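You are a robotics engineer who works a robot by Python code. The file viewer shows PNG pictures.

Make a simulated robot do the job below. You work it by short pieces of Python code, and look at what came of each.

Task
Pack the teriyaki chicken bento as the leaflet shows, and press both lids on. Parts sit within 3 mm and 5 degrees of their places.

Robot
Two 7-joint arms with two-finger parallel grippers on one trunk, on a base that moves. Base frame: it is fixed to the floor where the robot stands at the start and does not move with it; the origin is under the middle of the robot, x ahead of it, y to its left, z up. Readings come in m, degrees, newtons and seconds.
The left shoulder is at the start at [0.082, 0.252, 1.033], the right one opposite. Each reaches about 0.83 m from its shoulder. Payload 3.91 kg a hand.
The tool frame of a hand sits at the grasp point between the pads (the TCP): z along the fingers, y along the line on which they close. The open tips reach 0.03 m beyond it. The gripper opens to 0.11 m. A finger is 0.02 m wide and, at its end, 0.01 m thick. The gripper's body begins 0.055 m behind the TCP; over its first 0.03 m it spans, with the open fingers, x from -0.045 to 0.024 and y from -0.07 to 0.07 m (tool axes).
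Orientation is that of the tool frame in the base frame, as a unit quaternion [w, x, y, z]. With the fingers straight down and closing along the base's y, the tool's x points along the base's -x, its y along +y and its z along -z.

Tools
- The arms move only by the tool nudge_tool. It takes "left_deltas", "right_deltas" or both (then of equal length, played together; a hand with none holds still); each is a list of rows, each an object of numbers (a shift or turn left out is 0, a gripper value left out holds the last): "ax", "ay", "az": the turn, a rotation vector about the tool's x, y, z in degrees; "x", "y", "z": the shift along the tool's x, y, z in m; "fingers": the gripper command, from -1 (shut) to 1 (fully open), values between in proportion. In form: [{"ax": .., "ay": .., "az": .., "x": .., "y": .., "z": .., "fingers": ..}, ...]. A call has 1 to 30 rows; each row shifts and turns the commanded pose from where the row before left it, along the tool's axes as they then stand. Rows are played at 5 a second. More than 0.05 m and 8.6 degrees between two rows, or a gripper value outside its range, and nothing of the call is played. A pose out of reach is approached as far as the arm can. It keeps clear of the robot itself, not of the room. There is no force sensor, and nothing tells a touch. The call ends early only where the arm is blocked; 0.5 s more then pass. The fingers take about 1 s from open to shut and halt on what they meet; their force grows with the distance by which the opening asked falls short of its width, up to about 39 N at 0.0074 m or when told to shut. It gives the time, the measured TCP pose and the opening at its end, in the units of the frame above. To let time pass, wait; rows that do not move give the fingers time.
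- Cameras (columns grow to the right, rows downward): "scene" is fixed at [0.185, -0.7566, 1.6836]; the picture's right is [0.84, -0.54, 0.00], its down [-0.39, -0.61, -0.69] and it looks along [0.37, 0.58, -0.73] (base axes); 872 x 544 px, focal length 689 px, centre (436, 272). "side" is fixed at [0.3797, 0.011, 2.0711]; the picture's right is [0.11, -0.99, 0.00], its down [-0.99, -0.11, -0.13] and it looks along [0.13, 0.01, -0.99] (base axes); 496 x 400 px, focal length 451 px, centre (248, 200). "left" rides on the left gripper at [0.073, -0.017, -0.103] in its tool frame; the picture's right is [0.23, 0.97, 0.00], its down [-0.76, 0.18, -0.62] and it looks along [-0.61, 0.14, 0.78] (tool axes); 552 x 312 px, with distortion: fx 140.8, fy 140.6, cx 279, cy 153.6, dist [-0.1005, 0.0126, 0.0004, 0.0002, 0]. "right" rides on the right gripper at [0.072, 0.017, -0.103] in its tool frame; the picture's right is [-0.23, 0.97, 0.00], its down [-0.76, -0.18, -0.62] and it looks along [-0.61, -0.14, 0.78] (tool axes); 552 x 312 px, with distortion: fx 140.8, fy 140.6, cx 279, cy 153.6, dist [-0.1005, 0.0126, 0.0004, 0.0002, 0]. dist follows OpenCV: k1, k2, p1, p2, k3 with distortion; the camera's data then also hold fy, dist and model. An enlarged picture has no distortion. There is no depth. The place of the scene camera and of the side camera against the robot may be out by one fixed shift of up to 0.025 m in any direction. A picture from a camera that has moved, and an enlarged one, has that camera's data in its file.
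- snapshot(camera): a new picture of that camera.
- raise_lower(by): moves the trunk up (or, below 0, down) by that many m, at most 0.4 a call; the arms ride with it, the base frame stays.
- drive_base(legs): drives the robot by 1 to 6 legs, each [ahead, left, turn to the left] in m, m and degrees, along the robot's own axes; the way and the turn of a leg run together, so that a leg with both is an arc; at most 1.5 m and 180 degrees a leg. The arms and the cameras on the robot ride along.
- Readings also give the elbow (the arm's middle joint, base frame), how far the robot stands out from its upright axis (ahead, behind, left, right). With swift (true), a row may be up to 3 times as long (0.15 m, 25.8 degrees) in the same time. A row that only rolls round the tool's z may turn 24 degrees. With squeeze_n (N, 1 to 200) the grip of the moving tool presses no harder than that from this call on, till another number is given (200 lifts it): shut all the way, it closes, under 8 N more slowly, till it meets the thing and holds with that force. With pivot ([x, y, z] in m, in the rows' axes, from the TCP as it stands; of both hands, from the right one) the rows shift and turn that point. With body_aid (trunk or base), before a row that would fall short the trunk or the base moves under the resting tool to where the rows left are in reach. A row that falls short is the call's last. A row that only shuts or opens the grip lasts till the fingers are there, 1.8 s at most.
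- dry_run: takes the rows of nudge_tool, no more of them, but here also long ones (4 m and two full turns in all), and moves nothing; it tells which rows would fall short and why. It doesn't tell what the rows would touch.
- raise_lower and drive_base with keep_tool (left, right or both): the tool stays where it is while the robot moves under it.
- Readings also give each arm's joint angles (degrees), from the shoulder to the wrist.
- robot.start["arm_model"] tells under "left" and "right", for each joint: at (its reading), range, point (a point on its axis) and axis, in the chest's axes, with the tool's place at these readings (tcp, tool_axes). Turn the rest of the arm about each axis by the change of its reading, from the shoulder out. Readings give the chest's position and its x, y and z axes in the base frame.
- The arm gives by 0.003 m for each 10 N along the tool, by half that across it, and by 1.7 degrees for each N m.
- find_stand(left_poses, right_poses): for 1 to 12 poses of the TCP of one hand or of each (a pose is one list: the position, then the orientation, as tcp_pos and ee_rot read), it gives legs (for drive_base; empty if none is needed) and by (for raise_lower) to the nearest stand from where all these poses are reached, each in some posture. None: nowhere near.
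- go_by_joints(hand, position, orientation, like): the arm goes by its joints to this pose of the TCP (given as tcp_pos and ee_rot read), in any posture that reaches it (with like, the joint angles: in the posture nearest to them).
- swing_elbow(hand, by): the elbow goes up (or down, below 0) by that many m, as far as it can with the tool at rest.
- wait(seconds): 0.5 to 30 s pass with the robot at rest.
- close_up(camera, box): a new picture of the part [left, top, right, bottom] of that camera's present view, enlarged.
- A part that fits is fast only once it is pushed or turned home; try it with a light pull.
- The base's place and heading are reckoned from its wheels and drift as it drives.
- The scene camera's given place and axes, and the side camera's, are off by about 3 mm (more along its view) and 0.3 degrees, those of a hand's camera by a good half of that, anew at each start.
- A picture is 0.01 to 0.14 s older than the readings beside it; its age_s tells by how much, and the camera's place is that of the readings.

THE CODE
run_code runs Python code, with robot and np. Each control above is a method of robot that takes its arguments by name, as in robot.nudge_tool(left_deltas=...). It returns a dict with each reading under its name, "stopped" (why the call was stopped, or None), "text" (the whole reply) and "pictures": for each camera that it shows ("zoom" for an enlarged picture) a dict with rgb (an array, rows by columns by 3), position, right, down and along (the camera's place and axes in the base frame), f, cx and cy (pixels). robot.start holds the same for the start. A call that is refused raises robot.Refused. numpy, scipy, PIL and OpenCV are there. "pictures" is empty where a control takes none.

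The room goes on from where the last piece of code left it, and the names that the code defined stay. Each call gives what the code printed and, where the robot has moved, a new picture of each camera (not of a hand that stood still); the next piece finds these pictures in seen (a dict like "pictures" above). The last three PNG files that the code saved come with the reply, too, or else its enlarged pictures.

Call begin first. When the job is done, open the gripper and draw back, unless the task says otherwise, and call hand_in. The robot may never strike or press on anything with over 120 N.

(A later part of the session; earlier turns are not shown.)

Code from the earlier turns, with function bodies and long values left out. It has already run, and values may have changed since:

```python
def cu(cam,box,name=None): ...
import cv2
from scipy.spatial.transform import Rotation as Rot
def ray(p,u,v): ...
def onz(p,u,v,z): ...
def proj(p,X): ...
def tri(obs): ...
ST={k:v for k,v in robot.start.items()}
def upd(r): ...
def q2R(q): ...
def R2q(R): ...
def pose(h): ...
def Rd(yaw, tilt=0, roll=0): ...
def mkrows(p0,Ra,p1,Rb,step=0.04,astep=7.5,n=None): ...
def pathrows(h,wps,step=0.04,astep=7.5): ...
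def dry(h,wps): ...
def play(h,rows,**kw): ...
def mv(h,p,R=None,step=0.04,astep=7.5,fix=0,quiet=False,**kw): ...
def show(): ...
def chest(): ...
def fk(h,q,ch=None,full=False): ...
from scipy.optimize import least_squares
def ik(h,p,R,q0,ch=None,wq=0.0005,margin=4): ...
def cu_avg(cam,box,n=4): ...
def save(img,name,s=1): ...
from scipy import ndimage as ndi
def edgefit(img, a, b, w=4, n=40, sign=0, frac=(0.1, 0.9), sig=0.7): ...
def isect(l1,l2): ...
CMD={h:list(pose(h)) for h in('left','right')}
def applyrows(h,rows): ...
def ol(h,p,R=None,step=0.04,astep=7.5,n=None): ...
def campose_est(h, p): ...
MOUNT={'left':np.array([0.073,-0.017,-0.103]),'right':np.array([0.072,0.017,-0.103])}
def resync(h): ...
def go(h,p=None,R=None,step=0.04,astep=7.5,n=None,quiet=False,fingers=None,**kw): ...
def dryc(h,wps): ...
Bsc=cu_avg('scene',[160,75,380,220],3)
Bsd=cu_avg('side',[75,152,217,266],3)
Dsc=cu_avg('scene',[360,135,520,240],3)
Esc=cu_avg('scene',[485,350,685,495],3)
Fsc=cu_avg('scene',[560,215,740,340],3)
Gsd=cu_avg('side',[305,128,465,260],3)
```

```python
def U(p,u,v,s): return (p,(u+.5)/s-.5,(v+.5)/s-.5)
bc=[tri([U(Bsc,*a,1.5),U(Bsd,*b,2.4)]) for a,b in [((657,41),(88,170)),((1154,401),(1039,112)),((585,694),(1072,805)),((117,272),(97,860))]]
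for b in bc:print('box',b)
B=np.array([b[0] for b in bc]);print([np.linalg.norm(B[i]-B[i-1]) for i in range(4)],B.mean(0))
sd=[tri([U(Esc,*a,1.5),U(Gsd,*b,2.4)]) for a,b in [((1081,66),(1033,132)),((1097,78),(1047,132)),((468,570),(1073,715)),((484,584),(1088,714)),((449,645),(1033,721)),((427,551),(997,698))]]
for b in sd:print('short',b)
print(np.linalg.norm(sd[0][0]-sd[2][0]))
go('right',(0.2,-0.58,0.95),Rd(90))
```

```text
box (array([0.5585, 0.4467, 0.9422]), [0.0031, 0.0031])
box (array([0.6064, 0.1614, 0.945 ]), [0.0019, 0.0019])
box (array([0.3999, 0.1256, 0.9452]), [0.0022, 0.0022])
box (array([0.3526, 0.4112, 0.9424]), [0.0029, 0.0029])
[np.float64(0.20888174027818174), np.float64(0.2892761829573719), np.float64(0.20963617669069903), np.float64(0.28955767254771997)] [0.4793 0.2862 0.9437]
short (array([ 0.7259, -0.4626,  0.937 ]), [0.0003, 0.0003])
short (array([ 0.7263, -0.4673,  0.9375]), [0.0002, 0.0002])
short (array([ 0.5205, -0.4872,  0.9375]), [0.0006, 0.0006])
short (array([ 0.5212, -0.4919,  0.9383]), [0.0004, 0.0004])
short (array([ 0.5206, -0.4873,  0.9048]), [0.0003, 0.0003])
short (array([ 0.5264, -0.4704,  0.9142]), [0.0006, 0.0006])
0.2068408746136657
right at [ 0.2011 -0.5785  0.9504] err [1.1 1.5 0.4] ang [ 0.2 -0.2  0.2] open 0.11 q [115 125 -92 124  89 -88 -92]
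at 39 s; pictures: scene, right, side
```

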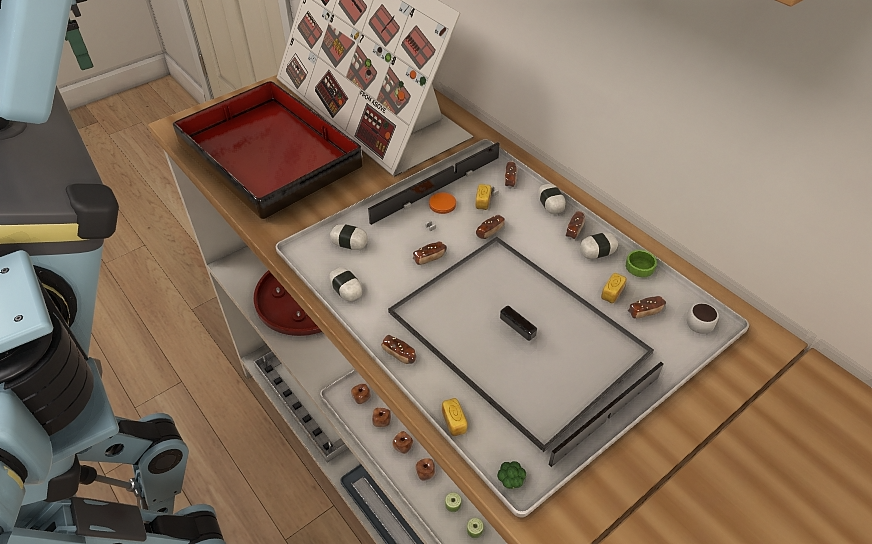

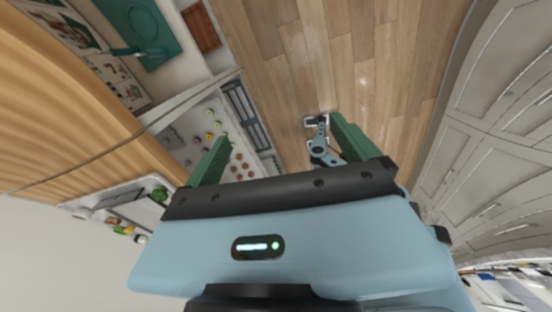

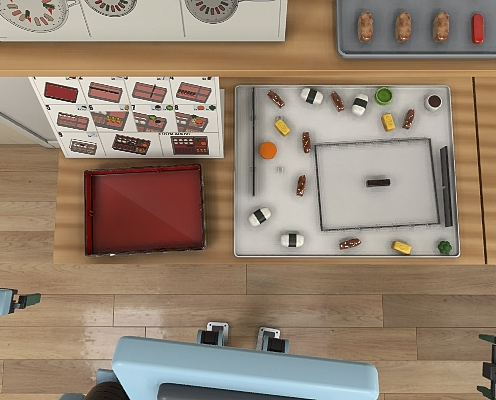

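```python
if dryc('right',[((0.2,-0.56,0.90),Rd(100,-35))]): go('right',(0.2,-0.56,0.90),Rd(100,-35))
p=cu('right',[180,20,420,170]);save(p['rgb'][::-1,::-1],'a.png',2)
lc=[onz(*U(Gsd,u,v,2.4),0.9142) for u,v in [(81,118),(926,75),(997,698),(131,750)]]
print(lc,[np.linalg.norm(lc[i]-lc[i-1]) for i in range(4)])
```

```text
every row is in reach
right at [ 0.2008 -0.5585  0.8998] err [ 0.8  1.5 -0.2] ang [0.  0.1 0.1] open 0.11 q [ 119  116 -108  101  117  -91 -118]
[array([ 0.6999, -0.129 ,  0.9142]), array([ 0.7496, -0.4322,  0.9142]), array([ 0.5259, -0.4701,  0.9142]), array([ 0.4739, -0.1673,  0.9142])] [np.float64(0.22921490196843963), np.float64(0.30731863558780775), np.float64(0.22682521203066136), np.float64(0.3072429571040117)]
at 40 s; pictures: scene, right, side, a.png
```

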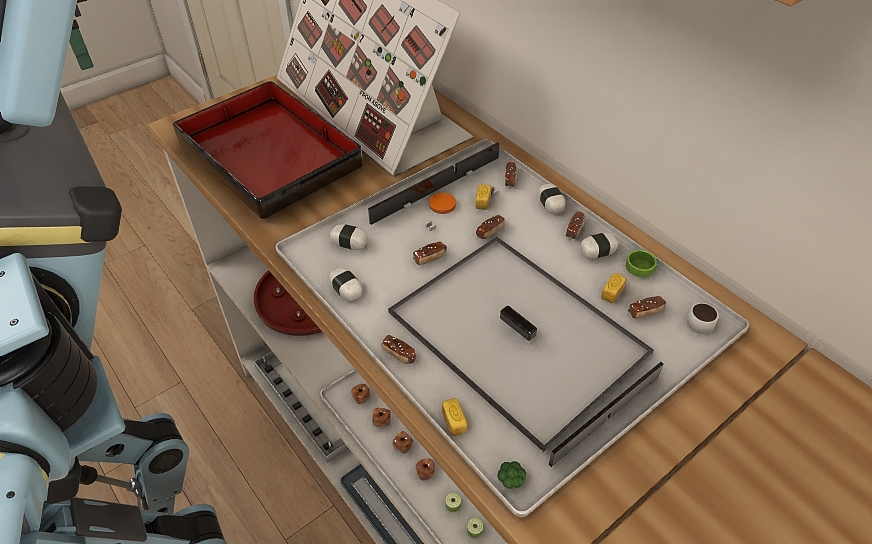

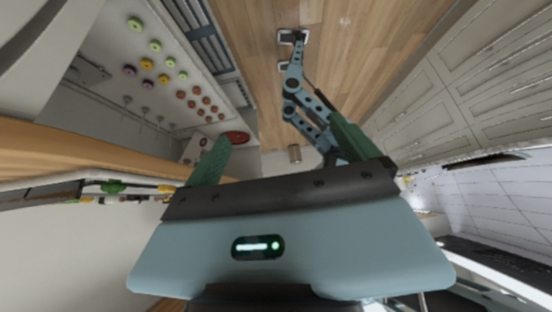

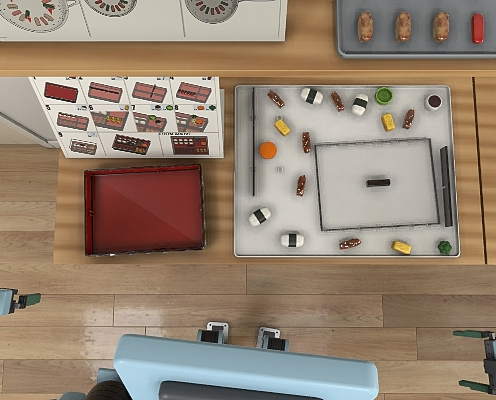

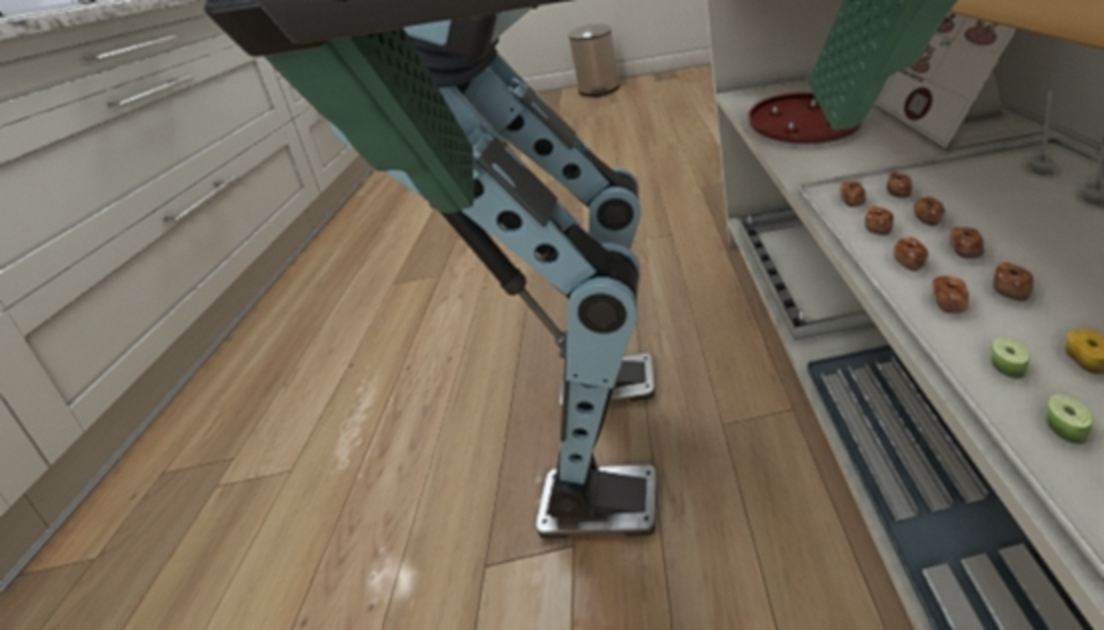

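```python
def ortho(pics,O,ex,ey,xr,yr,z,s):
    # image: columns along ex, rows along -ey ; s px per m
    xs=np.arange(xr[0]*s,xr[1]*s)/s;ys=np.arange(yr[1]*s,yr[0]*s,-1)/s
    XX,YY=np.meshgrid(xs,ys);P=np.array([O[0],O[1],z])+XX[...,None]*np.array([ex[0],ex[1],0])+YY[...,None]*np.array([ey[0],ey[1],0])
    out=np.zeros(XX.shape+(3,));wt=np.zeros(XX.shape)
    for p in pics:
        uv=proj(p,P.reshape(-1,3)).reshape(XX.shape+(2,)).astype(np.float32);h,w=p['rgb'].shape[:2]
        front=((P-np.array(p['position']))@np.array(p['along']))>0.01
        m=np.clip(np.minimum(np.minimum(uv[...,0],w-1-uv[...,0]),np.minimum(uv[...,1],h-1-uv[...,1])),0,20)*front
        im=cv2.remap(p['rgb'],uv[...,0],uv[...,1],cv2.INTER_LINEAR)
        out+=im*m[...,None];wt+=m
    return (out/np.maximum(wt,1e-6)[...,None]).astype(np.uint8)
def tiles(cam,box,tw,th,n=1):
    nx=int(np.ceil((box[2]-box[0]-6)/(tw-6)));ny=int(np.ceil((box[3]-box[1]-6)/(th-6)));out=[]
    for x in np.linspace(box[0],max(box[0],box[2]-tw),nx):
        for y in np.linspace(box[1],max(box[1],box[3]-th),ny):
            out.append(cu_avg(cam,[x,y,x+tw,y+th],n))
    return out
T0=tiles('side',[228,80,468,262],84,68)
print(len(T0))
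M=ortho(T0,(0,0),(0,-1),(1,0),(-0.10,0.56),(0.38,0.92),0.92,2000)
save(M,'a.png')
```

```text
9
at 40 s; pictures: a.png
```

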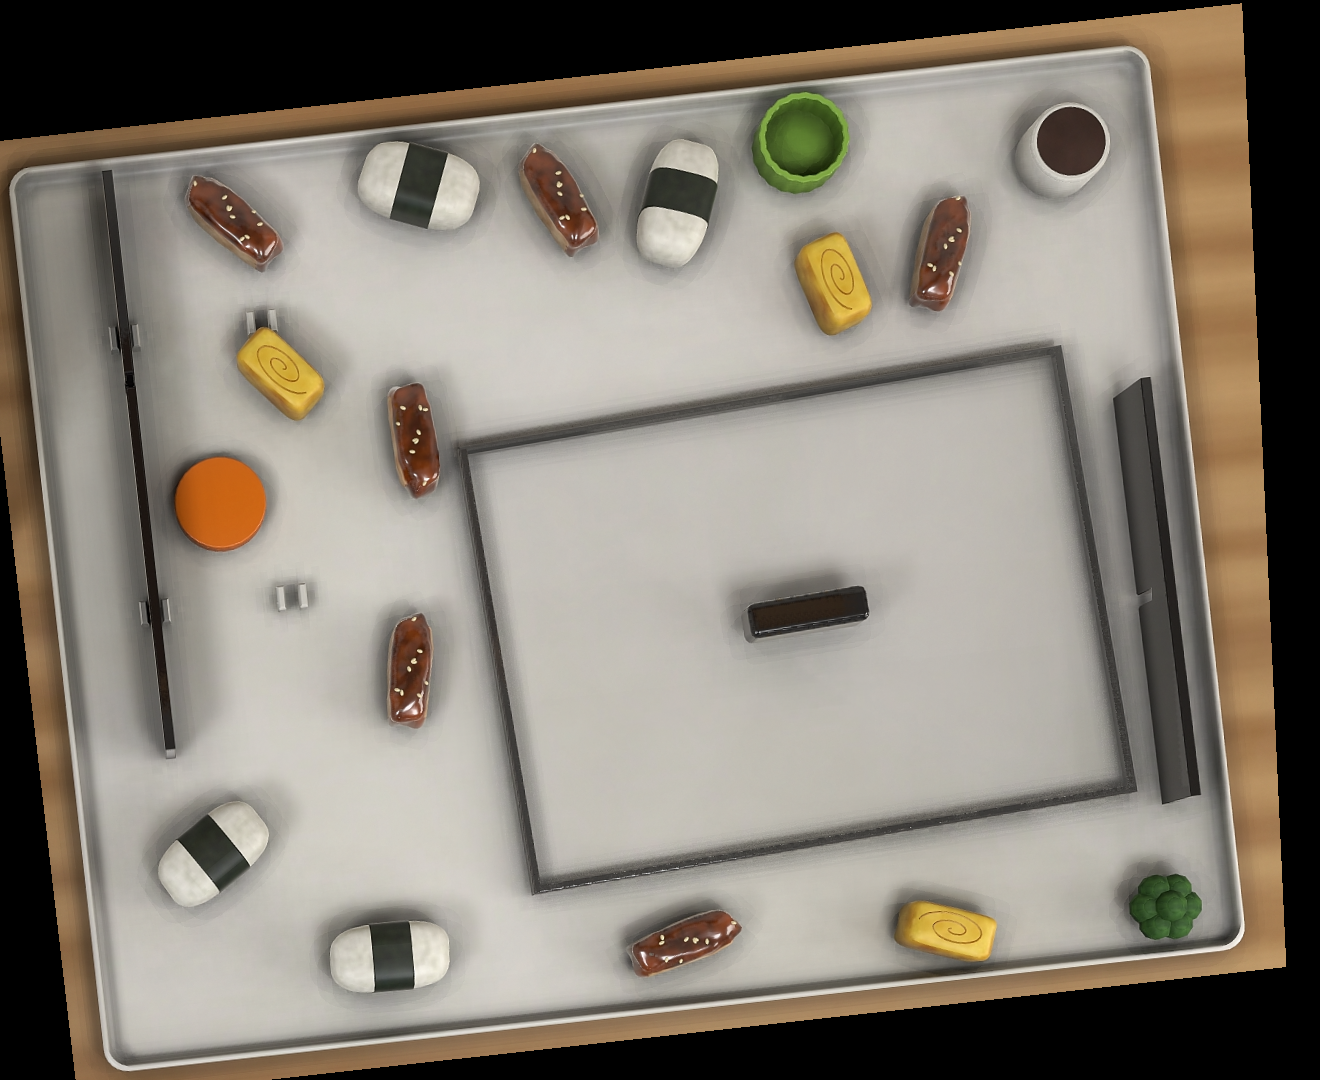

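```python
h_,w_=p['rgb'].shape[:2]
for u,v in [(0,590),(370,170),(730,250),(925,625)]:
    print(onz(p,w_-1-u/2,h_-1-v/2,0.0))
PARTS={'C1':(0.8095,-0.0175,44.6),'C2':(0.821,-0.1805,24),'C3':(0.7935,-0.3705,-13.7),'C4':(0.70,-0.107,-172.5),'C5':(0.585,-0.1055,-4.5),'C6':(0.4485,-0.2425,-71),
'R1':(0.827,-0.1095,75),'R2':(0.8185,-0.239,-14),'R3':(0.4935,-0.007,-47),'R4':(0.442,-0.095,-88),
'T1':(0.734,-0.0405,41),'T2':(0.779,-0.3175,19),'T3':(0.4545,-0.3735,78),
'G':(0.85,-0.3015,0),'S':(0.8475,-0.434,0),'O':(0.669,-0.0105,0),'B':(0.467,-0.4825,0),'L':(0.61,-0.30,9),'D1':(0.686,0.03,6.3),'D2':(0.623,-0.477,6.8)}
BOX=[0.4793,0.2862,9.5]
def b2w(X,Y,z=0,B=None):
    B=BOX if B is None else B
    a=np.radians(B[2]);return np.array([B[0]+X*np.sin(a)+Y*np.cos(a),B[1]-X*np.cos(a)+Y*np.sin(a),z])
cp0,cR0=chest();cp0=cp0-[0.002,0.003,0]
def chest_at(x,y,hd):
    Rz=Rot.from_euler('z',hd,degrees=True).as_matrix();return np.array([x,y,0])+Rz@cp0,Rz@cR0
qseed=[130,40,-95,90,100,-90,0]
for stand in [(0.15,0.06,25),(0.15,0.08,35),(0.05,0.22,6)]:
    ch=chest_at(*stand);print(stand,'shoulder',fk('right',qseed,ch,True)[2][1])
    T={k:np.array([v[0],v[1],0.935]) for k,v in PARTS.items()}
    T['bFL']=b2w(-0.12,0.054,0.935);T['bNL']=b2w(-0.126,-0.054,0.935);T['bNR']=b2w(0.125,-0.054,0.935);T['bNRhi']=b2w(0.125,-0.054,1.03)
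    s=''
    for k,P in T.items():
        q,e,a=ik('right',P,Rd(0),qseed,ch,wq=0.01);s+=f'{k}:{"ok" if e<0.001 else "NO"} q2={q[1]:.0f} q4={q[3]:.0f} q6={q[5]:.0f} q7={q[6]:.0f} | '
    print(s)
```

```text
[-1.0198 -0.1387  0.    ]
[-1.1752  1.3129  0.    ]
[0.3318 0.4903 0.    ]
[ 0.4559 -0.284   0.    ]
(0.15, 0.06, 25) shoulder [ 0.3106 -0.1461  1.1506]
C1:ok q2=50 q4=84 q6=-82 q7=58 | C2:ok q2=69 q4=85 q6=-83 q7=41 | C3:ok q2=87 q4=79 q6=-85 q7=16 | C4:ok q2=74 q4=116 q6=-84 q7=67 | C5:ok q2=81 q4=140 q6=-85 q7=84 | C6:NO q2=125 q4=140 q6=-92 q7=40 | R1:ok q2=60 q4=83 q6=-82 q7=48 | R2:ok q2=75 q4=84 q6=-84 q7=33 | R3:NO q2=45 q4=140 q6=-67 q7=111 | R4:NO q2=58 q4=140 q6=-68 q7=91 | T1:ok q2=60 q4=105 q6=-82 q7=69 | T2:ok q2=87 q4=89 q6=-85 q7=26 | T3:NO q2=143 q4=140 q6=-60 q7=21 | G:ok q2=74 q4=69 q6=-84 q7=20 | S:ok q2=76 q4=48 q6=-84 q7=-4 | O:ok q2=59 q4=117 q6=-82 q7=83 | B:ok q2=143 q4=120 q6=-32 q7=-23 | L:ok q2=112 q4=128 q6=-89 q7=41 | D1:ok q2=51 q4=110 q6=-82 q7=83 | D2:ok q2=120 q4=101 q6=-88 q7=6 | bFL:ok q2=-19 q4=55 q6=-85 q7=99 | bNL:NO q2=-19 q4=74 q6=-89 q7=118 | bNR:ok q2=19 q4=129 q6=-83 q7=134 | bNRhi:ok q2=19 q4=128 q6=-71 q7=127 | 
(0.15, 0.08, 35) shoulder [ 0.344  -0.0951  1.1506]
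C1:ok q2=71 q4=96 q6=-83 q7=60 | C2:ok q2=89 q4=93 q6=-86 q7=39 | C3:ok q2=105 q4=80 q6=-87 q7=11 | C4:ok q2=95 q4=123 q6=-87 q7=64 | C5:NO q2=103 q4=140 q6=-91 q7=73 | C6:NO q2=143 q4=140 q6=-21 q7=-16 | R1:ok q2=81 q4=93 q6=-84 q7=47 | R2:ok q2=95 q4=90 q6=-86 q7=30 | R3:NO q2=59 q4=140 q6=-68 q7=101 | R4:NO q2=101 q4=140 q6=-92 q7=75 | T1:ok q2=81 q4=115 q6=-85 q7=69 | T2:ok q2=106 q4=92 q6=-88 q7=21 | T3:NO q2=143 q4=133 q6=-11 q7=-46 | G:ok q2=93 q4=74 q6=-86 q7=17 | S:ok q2=92 q4=49 q6=-86 q7=-8 | O:ok q2=80 q4=128 q6=-85 q7=83 | B:NO q2=143 q4=111 q6=-29 q7=-54 | L:ok q2=133 q4=128 q6=-89 q7=30 | D1:ok q2=72 q4=122 q6=-84 q7=85 | D2:ok q2=135 q4=96 q6=-88 q7=-4 | bFL:ok q2=-0 q4=78 q6=-80 q7=112 | bNL:ok q2=-7 q4=88 q6=-78 q7=129 | bNR:NO q2=32 q4=140 q6=-82 q7=143 | bNRhi:ok q2=32 q4=140 q6=-72 q7=136 | 
(0.05, 0.22, 6) shoulder [ 0.1348 -0.0272  1.1506]
C1:NO q2=10 q4=11 q6=-83 q7=6 | C2:NO q2=24 q4=11 q6=-79 q7=-7 | C3:NO q2=39 q4=11 q6=-73 q7=-22 | C4:ok q2=45 q4=65 q6=-83 q7=26 | C5:ok q2=63 q4=100 q6=-83 q7=43 | C6:ok q2=96 q4=118 q6=-87 q7=28 | R1:NO q2=18 q4=11 q6=-80 q7=-1 | R2:NO q2=28 q4=11 q6=-77 q7=-11 | R3:ok q2=60 q4=123 q6=-83 q7=68 | R4:ok q2=80 q4=132 q6=-85 q7=58 | T1:ok q2=32 q4=53 q6=-84 q7=26 | T2:NO q2=35 q4=11 q6=-79 q7=-19 | T3:ok q2=99 q4=96 q6=-87 q7=3 | G:NO q2=32 q4=11 q6=-70 q7=-15 | S:NO q2=41 q4=11 q6=-63 q7=-23 | O:ok q2=41 q4=78 q6=-82 q7=42 | B:ok q2=92 q4=68 q6=-86 q7=-18 | L:ok q2=71 q4=74 q6=-83 q7=9 | D1:ok q2=34 q4=71 q6=-82 q7=43 | D2:NO q2=54 q4=11 q6=-84 q7=-37 | bFL:ok q2=-15 q4=61 q6=-82 q7=81 | bNL:ok q2=-11 q4=86 q6=-79 q7=103 | bNR:ok q2=33 q4=122 q6=-82 q7=95 | bNRhi:ok q2=33 q4=121 q6=-82 q7=92 |
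at 40 s; pictures: none, as the robot has not moved
```

```python
wps=[((0.2,-0.58,1.0),Rd(60)),((0.33,-0.50,1.08),Rd(20)),((0.43,-0.25,1.10),Rd(0))]
if dryc('right',wps):
    for P,R in wps:
        if not go('right',P,R):break
def basepose(): return np.array(ST['robot x, y, heading'],float)
def drive_to(x,y,hd):
    b=basepose();a=np.radians(b[2]);d=np.array([x-b[0],y-b[1]])
    legs=[]
    f=d[0]*np.cos(a)+d[1]*np.sin(a);l=-d[0]*np.sin(a)+d[1]*np.cos(a)
    if np.hypot(f,l)>0.002: legs.append([float(f),float(l),0.])
    if abs(hd-b[2])>0.5: legs.append([0.,0.,float(hd-b[2])])
    r=upd(robot.drive_base(legs=legs));print('base',ST['robot x, y, heading'],r.get('stopped'))
    for h in CMD: resync(h)
    return r
r=drive_to(0.10,0.17,22);print(r['text'])
```

```text
every row is in reach
right at [ 0.2001 -0.5778  0.9994] err [ 0.1  2.2 -0.6] ang [ 0.1  0.1 -0.1] open 0.11 q [112 125 -82 123  95 -94 -61]
right at [ 0.33   -0.5005  1.0791] err [ 0.  -0.5 -0.9] ang [-0.   0.  -0.2] open 0.11 q [ 109   96  -62  117  101 -109    3]
right at [ 0.4308 -0.2476  1.0977] err [ 0.8  2.4 -2.3] ang [ 0. -0.  0.] open 0.11 q [ 125   53  -77  115  104 -106   65]
STOPPED: stopped in leg 1: the robot was blocked (the scanner: something stands in the base's way); the commanded pose is now the measured one
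base [0.0806, 0.1408, -0.3] stopped in leg 1: the robot was blocked (the scanner: something stands in the base's way); the commanded pose is now the measured one
time_s: 52.1
left_tcp_pos: [0.3358, 0.6566, 1.0813]
left_ee_rot: [-0.001, 0.002, 1.0, 0.0]
left_opening: 0.11
left_joint angles: [130.3, 109.4, -77.9, 125.2, -78.4, 114.4, -162.2]
left_elbow: [0.0643, 0.718, 1.1418]
right_tcp_pos: [0.5116, -0.1098, 1.0976]
right_ee_rot: [-0.001, 0.001, 1.0, 0.0]
right_opening: 0.11
right_joint angles: [124.5, 53.2, -77.3, 115.2, 104.3, -105.7, 64.5]
right_elbow: [0.3563, -0.3623, 1.197]
trunk travel left (down, up): [-0.417, 0.097]
robot x, y, heading: [0.0806, 0.1408, -0.3]
stands out: [0.48, 0.284, 0.638, 0.572]
chest position: [0.1234, 0.1399, 1.1634]
chest axes: [[0.9061, -0.0051, -0.4231], [0.0056, 1.0, 0.0], [0.4231, -0.0024, 0.9061]]
stopped in leg 1: the robot was blocked (the scanner: something stands in the base's way); the commanded pose is now the measured one
at 52 s; pictures: scene, right, left, side
```

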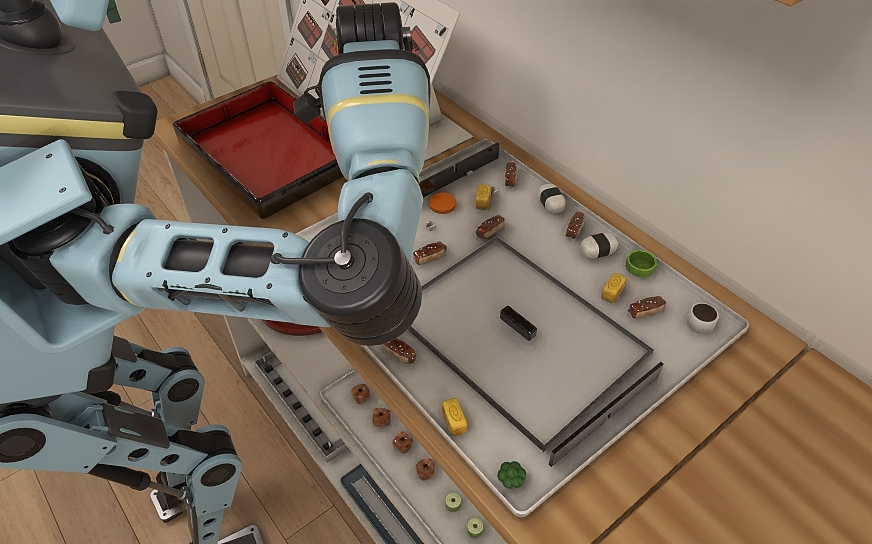

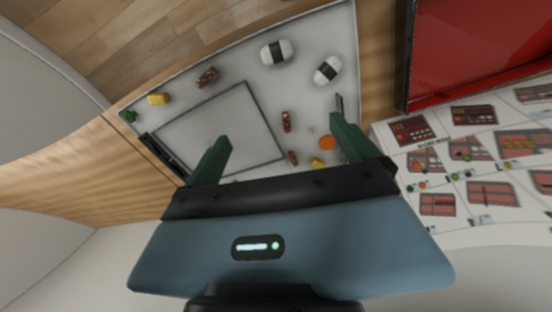

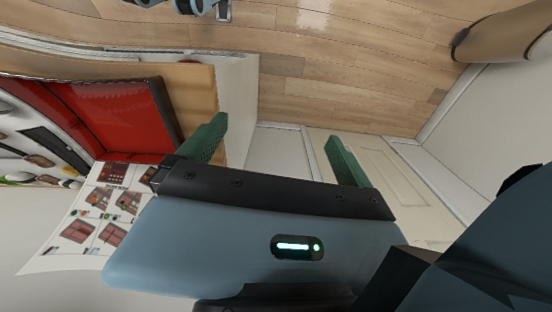

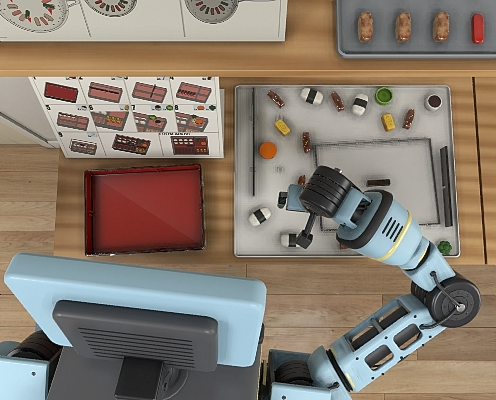

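```python
go('right',(0.42,-0.15,1.10),Rd(-10))
r=drive_to(0.068,0.13,33);print(r['text'])
```

```text
right at [ 0.4197 -0.153   1.1005] err [-0.3 -3.   0.5] ang [ 0.1 -0.4  0.4] open 0.11 q [ 126   68  -73  133  112 -107   78]
base [0.07, 0.1287, 31.9] None
time_s: 55.6
left_tcp_pos: [0.0076, 0.7025, 1.0829]
left_ee_rot: [0.001, -0.277, 0.961, 0.0]
left_opening: 0.11
left_joint angles: [130.3, 109.4, -78.0, 125.2, -78.4, 114.4, -162.2]
left_elbow: [-0.252, 0.608, 1.1378]
right_tcp_pos: [0.513, 0.0629, 1.1009]
right_ee_rot: [0.002, -0.192, 0.981, 0.001]
right_opening: 0.11
right_joint angles: [125.9, 68.4, -72.9, 132.7, 111.8, -106.7, 78.1]
right_elbow: [0.5351, -0.2298, 1.1899]
trunk travel left (down, up): [-0.417, 0.097]
robot x, y, heading: [0.07, 0.1287, 31.9]
stands out: [0.386, 0.284, 0.638, 0.62]
chest position: [0.1058, 0.1504, 1.1631]
chest axes: [[0.7675, 0.4816, -0.4231], [-0.5316, 0.847, 0.0001], [0.3584, 0.2249, 0.9061]]
at 56 s; pictures: scene, right, left, side
```

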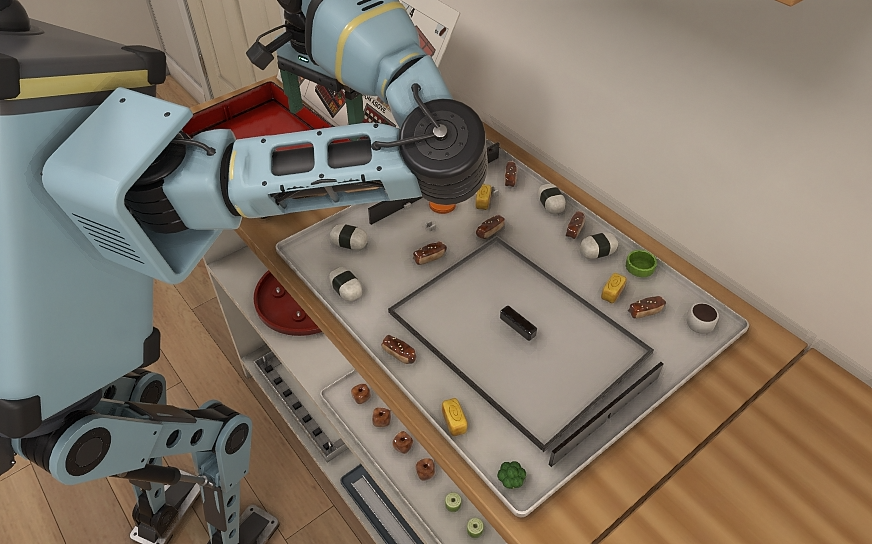

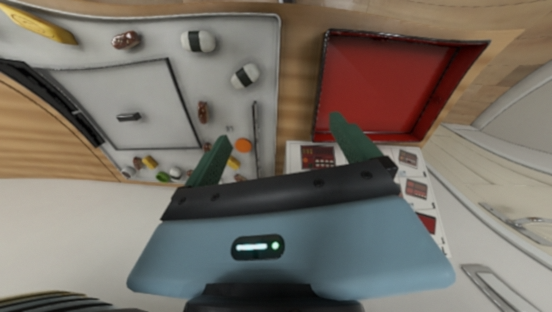

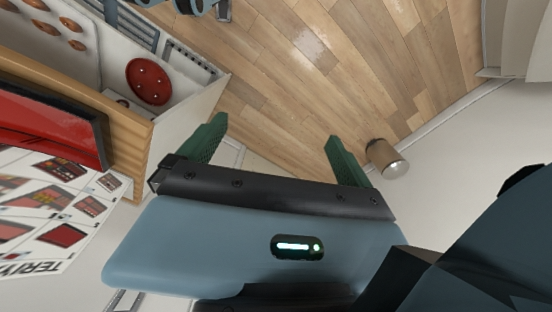

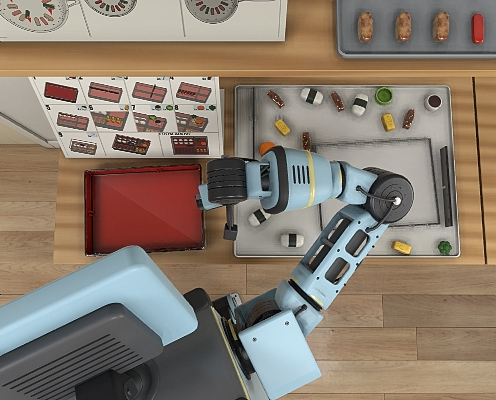

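```python
H='right'
CAL={'right':np.zeros(6),'left':np.zeros(6)}   # camera-frame correction: t(3), rotvec(3)
MLOG={'right':[],'left':[]}
def camR(p): 
    A=np.c_[p['right'],p['down'],p['along']];u,_,vt=np.linalg.svd(A);return u@vt
def fixcam(p,h,cal=None,d=None):
    # calibrated copy of a hand-camera picture
    cal=CAL[h] if cal is None else cal
    R=p['R_raw'];pos=p['pos_raw']+R@cal[:3];R=R@Rot.from_rotvec(cal[3:]).as_matrix()
    if d is not None: pos=pos+d[:3];R=Rot.from_rotvec(d[3:]).as_matrix()@R
    q=dict(p);q.update(position=pos,right=R[:,0],down=R[:,1],along=R[:,2]);return q
def tag(p,h):
    p=dict(p);tp,tR=pose(h);p['R_raw']=camR(p);p['pos_given']=np.array(p['position'])
    p['pos_raw']=0.5*(np.array(p['position'])+tp+tR.apply(MOUNT[h]))
    p['tcp']=p['pos_raw']-tR.apply(MOUNT[h]);p['tR']=tR;p['cmd']=(CMD[h][0].copy(),CMD[h][1]);p['h']=h
    return fixcam(p,h)
def snap(h):
    p=tag(robot.snapshot(camera=h)['pictures'][h],h)
    MLOG[h].append(np.r_[p['tR'].inv().apply(p['pos_given']-pose(h)[0]),(p['tR'].inv()*Rot.from_matrix(p['R_raw'])).as_rotvec()]);return p
def zoom(h,box,n=1):
    box=[max(0,box[0]),max(0,box[1]),min(552,box[2]),min(312,box[3])]
    return tag(cu_avg(h,box,n),h)
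def redness(im):
    im=im.astype(np.float32);return (im[...,0]-0.5*(im[...,1]+im[...,2]))
def find_edges(p,A,B,inw,chan,wm=0.004,n=30,thr=12,sig=1.0,frac=(0.06,0.94)):
    # points on the image edge near the 3D segment A-B ; chan rises towards 'inw'
    h,w=chan.shape;out=[]
    for f in np.linspace(*frac,n):
        X=A+(B-A)*f;dep=(X-p['position'])@p['along']
        if dep<0.03: continue
        c,c2,ci=proj(p,[X,X+(B-A)*0.002,X+inw*0.001]);t=(c2-c)/np.linalg.norm(c2-c);nn=np.array([t[1],-t[0]])
        if nn@(ci-c)<0: nn=-nn
        wp=max(3,wm*p['f']/dep)
        if not(wp+3<c[0]<w-wp-4 and wp+3<c[1]<h-wp-4): continue
        s=np.arange(-wp,wp,0.2);v=0
        for k in(-2,-1,0,1,2):
            P=c+s[:,None]*nn+t*k;v=v+ndi.map_coordinates(chan,[P[:,1],P[:,0]],order=1)/5
        d=ndi.gaussian_filter1d(v,sig*5,order=1,mode='nearest')*5*sig*2.5;i=np.argmax(d)
        if d[i]>thr and 2<i<len(s)-3: out.append(c+s[i]*nn)
    return np.array(out).reshape(-1,2)
def normxy(p,uv): return np.c_[(uv[:,0]-p['cx'])/p['f'],(uv[:,1]-p['cy'])/p['f'],np.ones(len(uv))]
def lineres(p,xy,A,B):
    R=np.c_[p['right'],p['down'],p['along']];d=xy@R.T;t=(B-A)/np.linalg.norm(B-A)
    nn=np.cross(d,t);nn/=np.linalg.norm(nn,axis=1)[:,None];return nn@(A-p['position'])
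def draw(p,segs,img=None,s=2,pts=None,col=(0,255,255)):
    if img is None: img=cv2.resize(p['rgb'],None,fx=s,fy=s,interpolation=cv2.INTER_CUBIC)
    for sg in segs:
        P=np.linspace(sg[0],sg[1],12) if len(sg)==2 or np.ndim(sg[0])==1 and len(sg)==3 else np.array(sg)
        P=P[(P-p['position'])@p['along']>0.02]
        if len(P)<2: continue
        uv=np.clip((proj(p,P)+.5)*s-.5,-5000,5000)
        cv2.polylines(img,[np.round(uv*16).astype(np.int32)],False,col,1,cv2.LINE_AA,4)
    if pts is not None:
        for q in pts: cv2.circle(img,tuple(np.round(((q+.5)*s-.5)*16).astype(int)),24,(0,255,0),-1,cv2.LINE_AA,4)
    return img
BOXD=dict(a=0.145,b=0.105,zr=0.9437)
def rect(B,a,b,z):
    c=[b2w(-a,b,z,B),b2w(a,b,z,B),b2w(a,-b,z,B),b2w(-a,-b,z,B)];m=b2w(0,0,z,B);out=[]
    for i in range(4):
        A_,B_=c[i],c[(i+1)%4];v=m-(A_+B_)/2;out.append((A_,B_,v/np.linalg.norm(v)))
    return out
go(H,(0.50,0.28,1.08),Rd(9.5))
s=snap(H);z=zoom(H,[130,0,440,175])
save(draw(z,rect(BOX,.145,.105,.9437)),'a.png')
```

```text
right at [0.4966 0.2826 1.0789] err [-3.4  2.6 -1.1] ang [-0.3 -0.   0. ] open 0.11 q [ 124   29  -81  107  102 -101  102]
at 57 s; pictures: scene, right, side, a.png
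```

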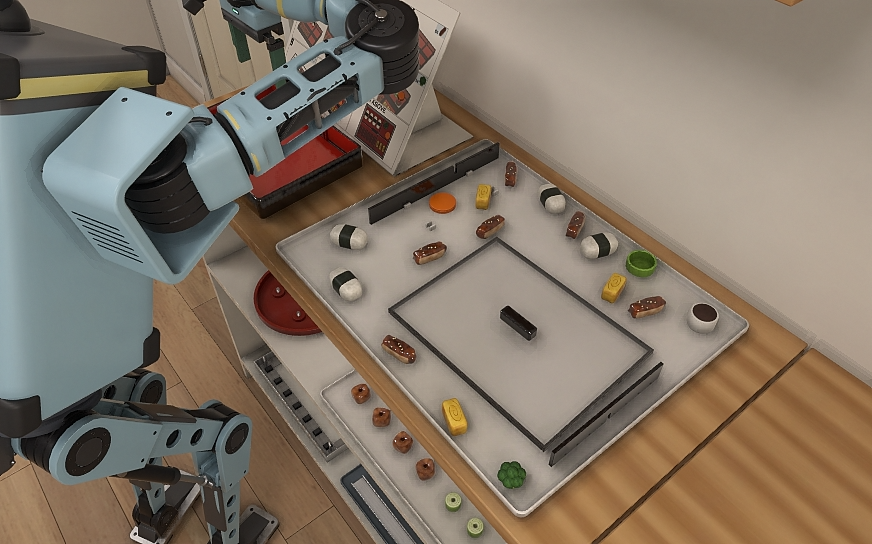

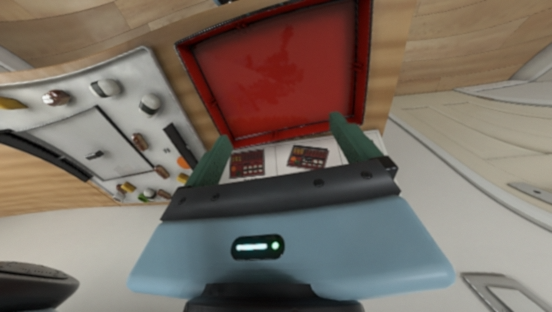

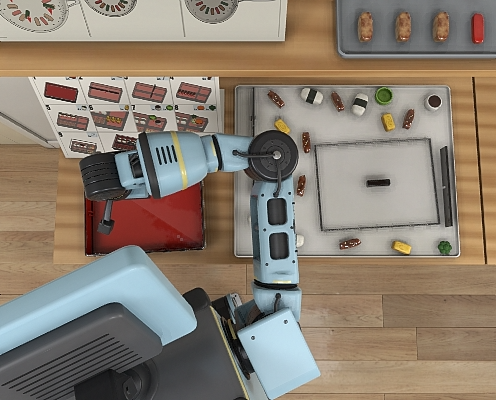

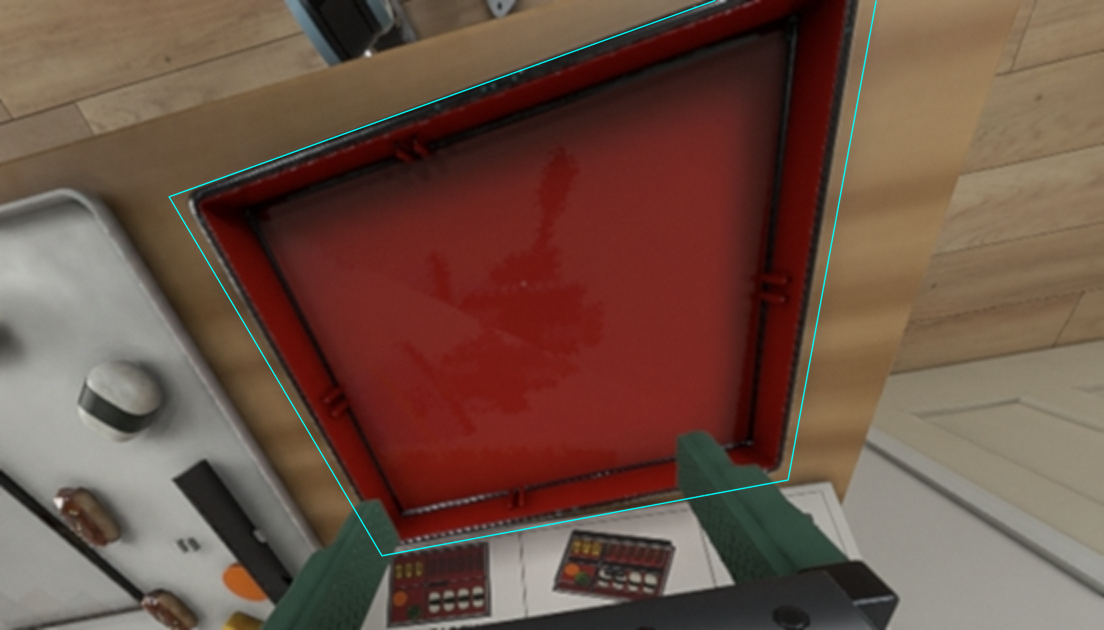

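```python
def blend(h,g=0.6):
    pp,RR=pose(h);p,R=CMD[h]
    CMD[h]=[p+g*(pp-p),Rot.from_rotvec(g*(RR*R.inv()).as_rotvec())*R]
def gof(h,p=None,R=None,**kw):
    ok=go(h,p,R,**kw)
    if ok: blend(h)
    return ok
def tilesH(h,pts,tw=184,th=104,pad=8,vmax=195,s=None):
    s=snap(h) if s is None else s
    pts=np.array(pts);pts=pts[(pts-s['position'])@s['along']>0.02]
    uv=proj(s,pts);uv=uv[(uv[:,0]>-10)&(uv[:,0]<562)&(uv[:,1]>-10)&(uv[:,1]<vmax)]
    x0,y0=np.maximum(uv.min(0)-pad,0);x1,y1=np.minimum(uv.max(0)+pad,[552,312])
    nx=max(1,int(np.ceil((x1-x0-8)/(tw-8))));ny=max(1,int(np.ceil((y1-y0-8)/(th-8))));out=[]
    for x in (np.linspace(x0,x1-tw,nx) if nx>1 else [(x0+x1-tw)/2]):
        for y in (np.linspace(y0,y1-th,ny) if ny>1 else [(y0+y1-th)/2]):
            x=min(max(x,0),552-tw);y=min(max(y,0),312-th)
            if ((uv[:,0]>x)&(uv[:,0]<x+tw)&(uv[:,1]>y)&(uv[:,1]<y+th)).any(): out.append(zoom(h,[x,y,x+tw,y+th]))
    return out
def boxpts(z): return np.vstack([np.linspace(a,b,15) for a,b,_ in rect(BOX,.145,.105,z)])
blend(H,1.0)
VIEWS=[tilesH(H,boxpts(0.925))]
wps=[((0.50,0.28,1.08),Rd(55)),((0.48,0.30,1.08),Rd(99.5)),((0.46,0.29,1.08),Rd(145)),((0.45,0.27,1.08),Rd(189.5)),((0.47,0.25,1.07),Rd(235)),((0.47,0.26,1.07),Rd(260))]
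if dryc(H,wps):
  for P,R in wps:
    if not gof(H,P,R):break
    VIEWS.append(tilesH(H,boxpts(0.925)))
print([len(v) for v in VIEWS]);print(np.mean(MLOG[H],0),np.std(MLOG[H],0))
```

```text
every row is in reach
right at [0.5012 0.2766 1.0819] err [ 1.2 -3.4  1.9] ang [ 0.1 -0.1  0.3] open 0.11 q [ 123   30  -80  107  101 -101   56]
right at [0.4825 0.3009 1.0799] err [ 2.5  0.9 -0.1] ang [ 0.1  0.2 -0.3] open 0.11 q [ 125   26  -81  106  102 -100   15]
right at [0.4589 0.2878 1.0801] err [-1.1 -2.2  0.1] ang [ 0.1  0.2 -0. ] open 0.11 q [ 123   26  -79  111  102 -101  -26]
right at [0.4484 0.2719 1.0797] err [-1.6  1.9 -0.3] ang [ 0.4 -0.3  0.3] open 0.11 q [ 123   28  -78  115  103 -101  -68]
right at [0.4727 0.2501 1.0698] err [ 2.7  0.1 -0.2] ang [-0.3 -0.   0. ] open 0.11 q [ 124   33  -80  117  103 -100 -118]
right at [0.4713 0.2581 1.0688] err [ 1.3 -1.9 -1.2] ang [-0.1 -0.1 -0.1] open 0.11 q [ 121   31  -78  115  102 -102 -142]
[4, 4, 2, 4, 4, 4, 4]
[ 0.0723  0.017  -0.1031 -0.4761 -0.6025  1.7235] [0.0011 0.0005 0.0007 0.0014 0.0019 0.0016]
at 68 s; pictures: scene, right, side, 202_zoom.png, 203_zoom.png, 204_zoom.png
```

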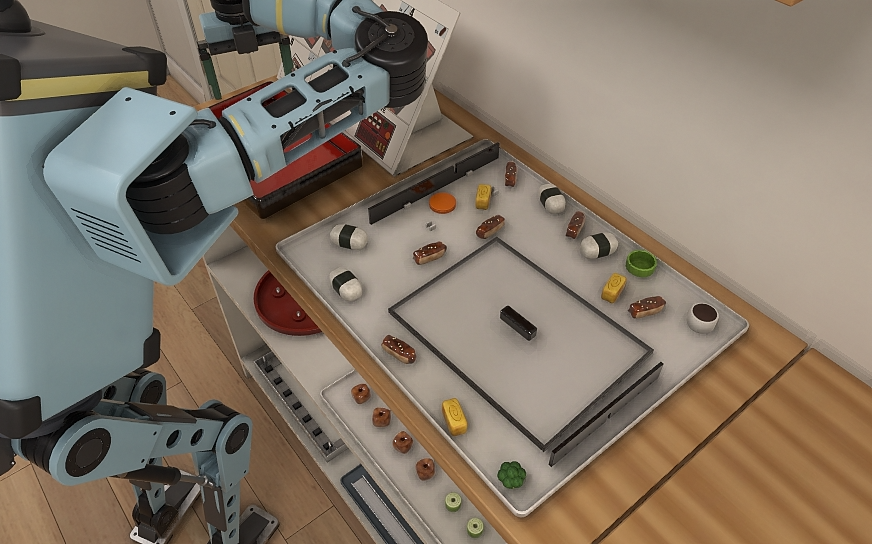

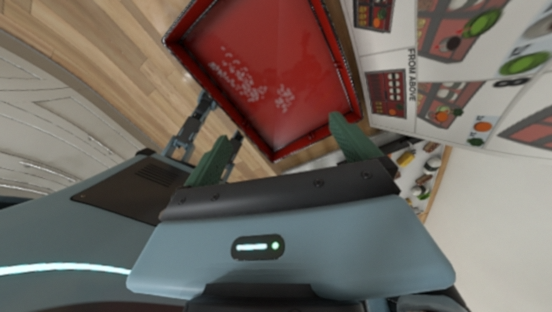

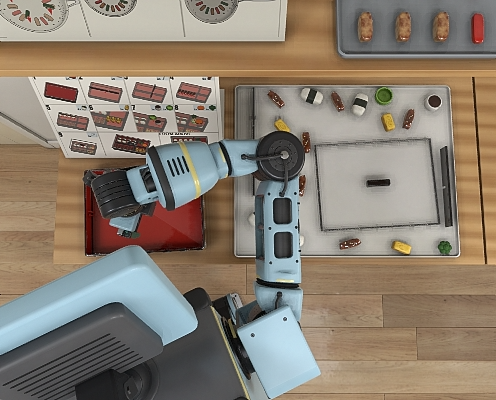

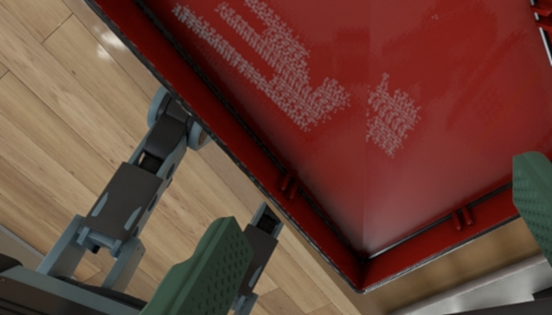

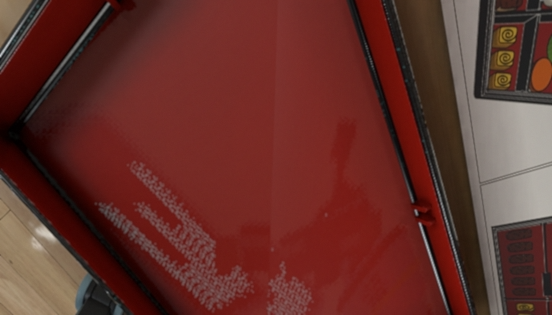

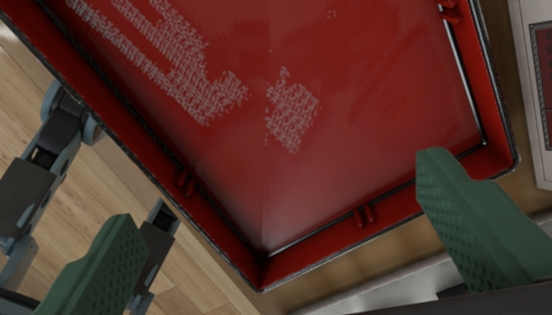

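```python
def redch(im):
    im=im.astype(np.float32);return np.clip(im[...,0]-1.5*im[...,1],0,60)
def collect(views,B,a,b,z,wm,cal=None,ds=None,thr=10,n=40):
    obs=[]
    for vi,V in enumerate(views):
        for p in V:
            q=fixcam(p,p['h'],cal,None if ds is None else ds[vi]);ch=redch(p['rgb'])
            for si,(A,Bp,inw) in enumerate(rect(B,a,b,z)):
                uv=find_edges(q,A,Bp,inw,ch,wm=wm,n=n,thr=thr)
                if len(uv)>=3: obs.append((vi,p,si,normxy(p,uv),uv))
    return obs
def ba(views,x0,wm,freecal=True,sp=0.0007,sr=0.0012):
    nv=len(views)
    def un(x): return x[:3],x[3],x[4],x[5],x[6:12],x[12:].reshape(nv,6)
    B,a,b,z,cal,ds=un(x0);obs=collect(views,B,a,b,z,wm,cal,ds)
    def f(x,raw=False):
        B,a,b,z,cal,ds=un(x);sg=rect(B,a,b,z);r=[]
        for vi,p,si,xy,uv in obs:
            r.append(lineres(fixcam(p,p['h'],cal,ds[vi]),xy,*sg[si][:2]))
        r=np.concatenate(r)
        if raw:return r
        c=max(0.0003,wm/8);r=np.sign(r)*np.sqrt(np.log1p((r/c)**2))*c/0.0005
        return np.r_[r,(cal-(0 if freecal else x0[6:12]))/(np.r_[[0.002]*3,[0.004]*3]*(1 if freecal else 0.01)),(ds/np.r_[[sp]*3,[sr]*3]).ravel()]
    s=least_squares(f,x0,x_scale=np.r_[1e-3,1e-3,.2,np.full(len(x0)-3,1e-3)],max_nfev=15)
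    r=f(s.x,True);print('n',len(r),'med',np.median(np.abs(r))*1000,'box',s.x[:6],'cal',s.x[6:12]*1000)
    return s,obs
x=np.r_[0.483,0.288,9.5,0.145,0.105,0.925,np.zeros(6+6*len(VIEWS))]
for wm in(0.012,0.006,0.003,0.002):
    s,obs=ba(VIEWS,x,wm);x=s.x
print(np.round(x[12:].reshape(-1,6)*1000,1))
print('sd',np.round(np.sqrt(np.diag(np.linalg.inv(s.jac.T@s.jac)))[:12]*1000,2))
for V,d in zip(VIEWS,x[12:].reshape(-1,6)): print(np.round((V[0]['tcp']+d[:3]-V[0]['cmd'][0])*1000,1))
ims=[]
for vi,k in[(0,0),(0,3),(3,1),(6,3)]:
    p=VIEWS[vi][k];q=fixcam(p,H,x[6:12],x[12:].reshape(-1,6)[vi])
    ims.append(draw(q,rect(x[:3],*x[3:6]),s=1.3,pts=np.vstack([o[4] for o in obs if o[1] is p])))
save(np.vstack([np.hstack(ims[:2]),np.hstack(ims[2:])]),'a.png')
```

```text
n 1594 med 0.11660762985530679 box [0.4791 0.2835 9.788  0.0969 0.0703 1.0097] cal [ 0.5513 11.2258  9.4372 -6.3696  0.7199  0.4818]
n 1638 med 0.1324728611677633 box [0.4788 0.286  9.7803 0.1209 0.0877 0.968 ] cal [ 1.325   4.4192  3.7223 -5.9736  0.8466  0.5364]
n 1731 med 0.13239626467407573 box [0.4788 0.2867 9.784  0.1285 0.0933 0.9546] cal [ 1.6055  2.2172  1.8767 -5.9478  0.7508  0.4075]
n 1767 med 0.1371335259980652 box [0.4788 0.287  9.7841 0.1306 0.0948 0.9509] cal [ 1.705   1.6053  1.3689 -5.8969  0.6765  0.3175]
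[[ 0.8 -0.6 -0.7 -1.6  0.8  0.1]
 [-0.1  1.4 -0.9  1.4  1.   0. ]
 [-0.6 -0.4 -0.7 -1.   0.9  0.5]
 [ 0.3 -0.7 -0.4 -0.9  1.1 -0.4]
 [ 0.8 -0.1  0.4  0.6  1.1 -0.5]
 [-1.1  0.1  0.4 -0.1  1.2 -0.6]
 [-0.3  0.4  1.9  0.4  0.9  0.8]]
sd [  0.3    0.44 229.17   3.06   2.22   5.71   0.44   1.54   1.74   0.89   2.6    3.16]
[ 1.4 -0.5 -0.9]
[ 0.2  0.2 -0.1]
[ 0.3 -0.7  0.1]
[-0.2 -1.2 -0.5]
[1.2 0.7 0.3]
[0.5 0.3 0.6]
[-0.1  0.3  1.4]
at 68 s; pictures: a.png
```

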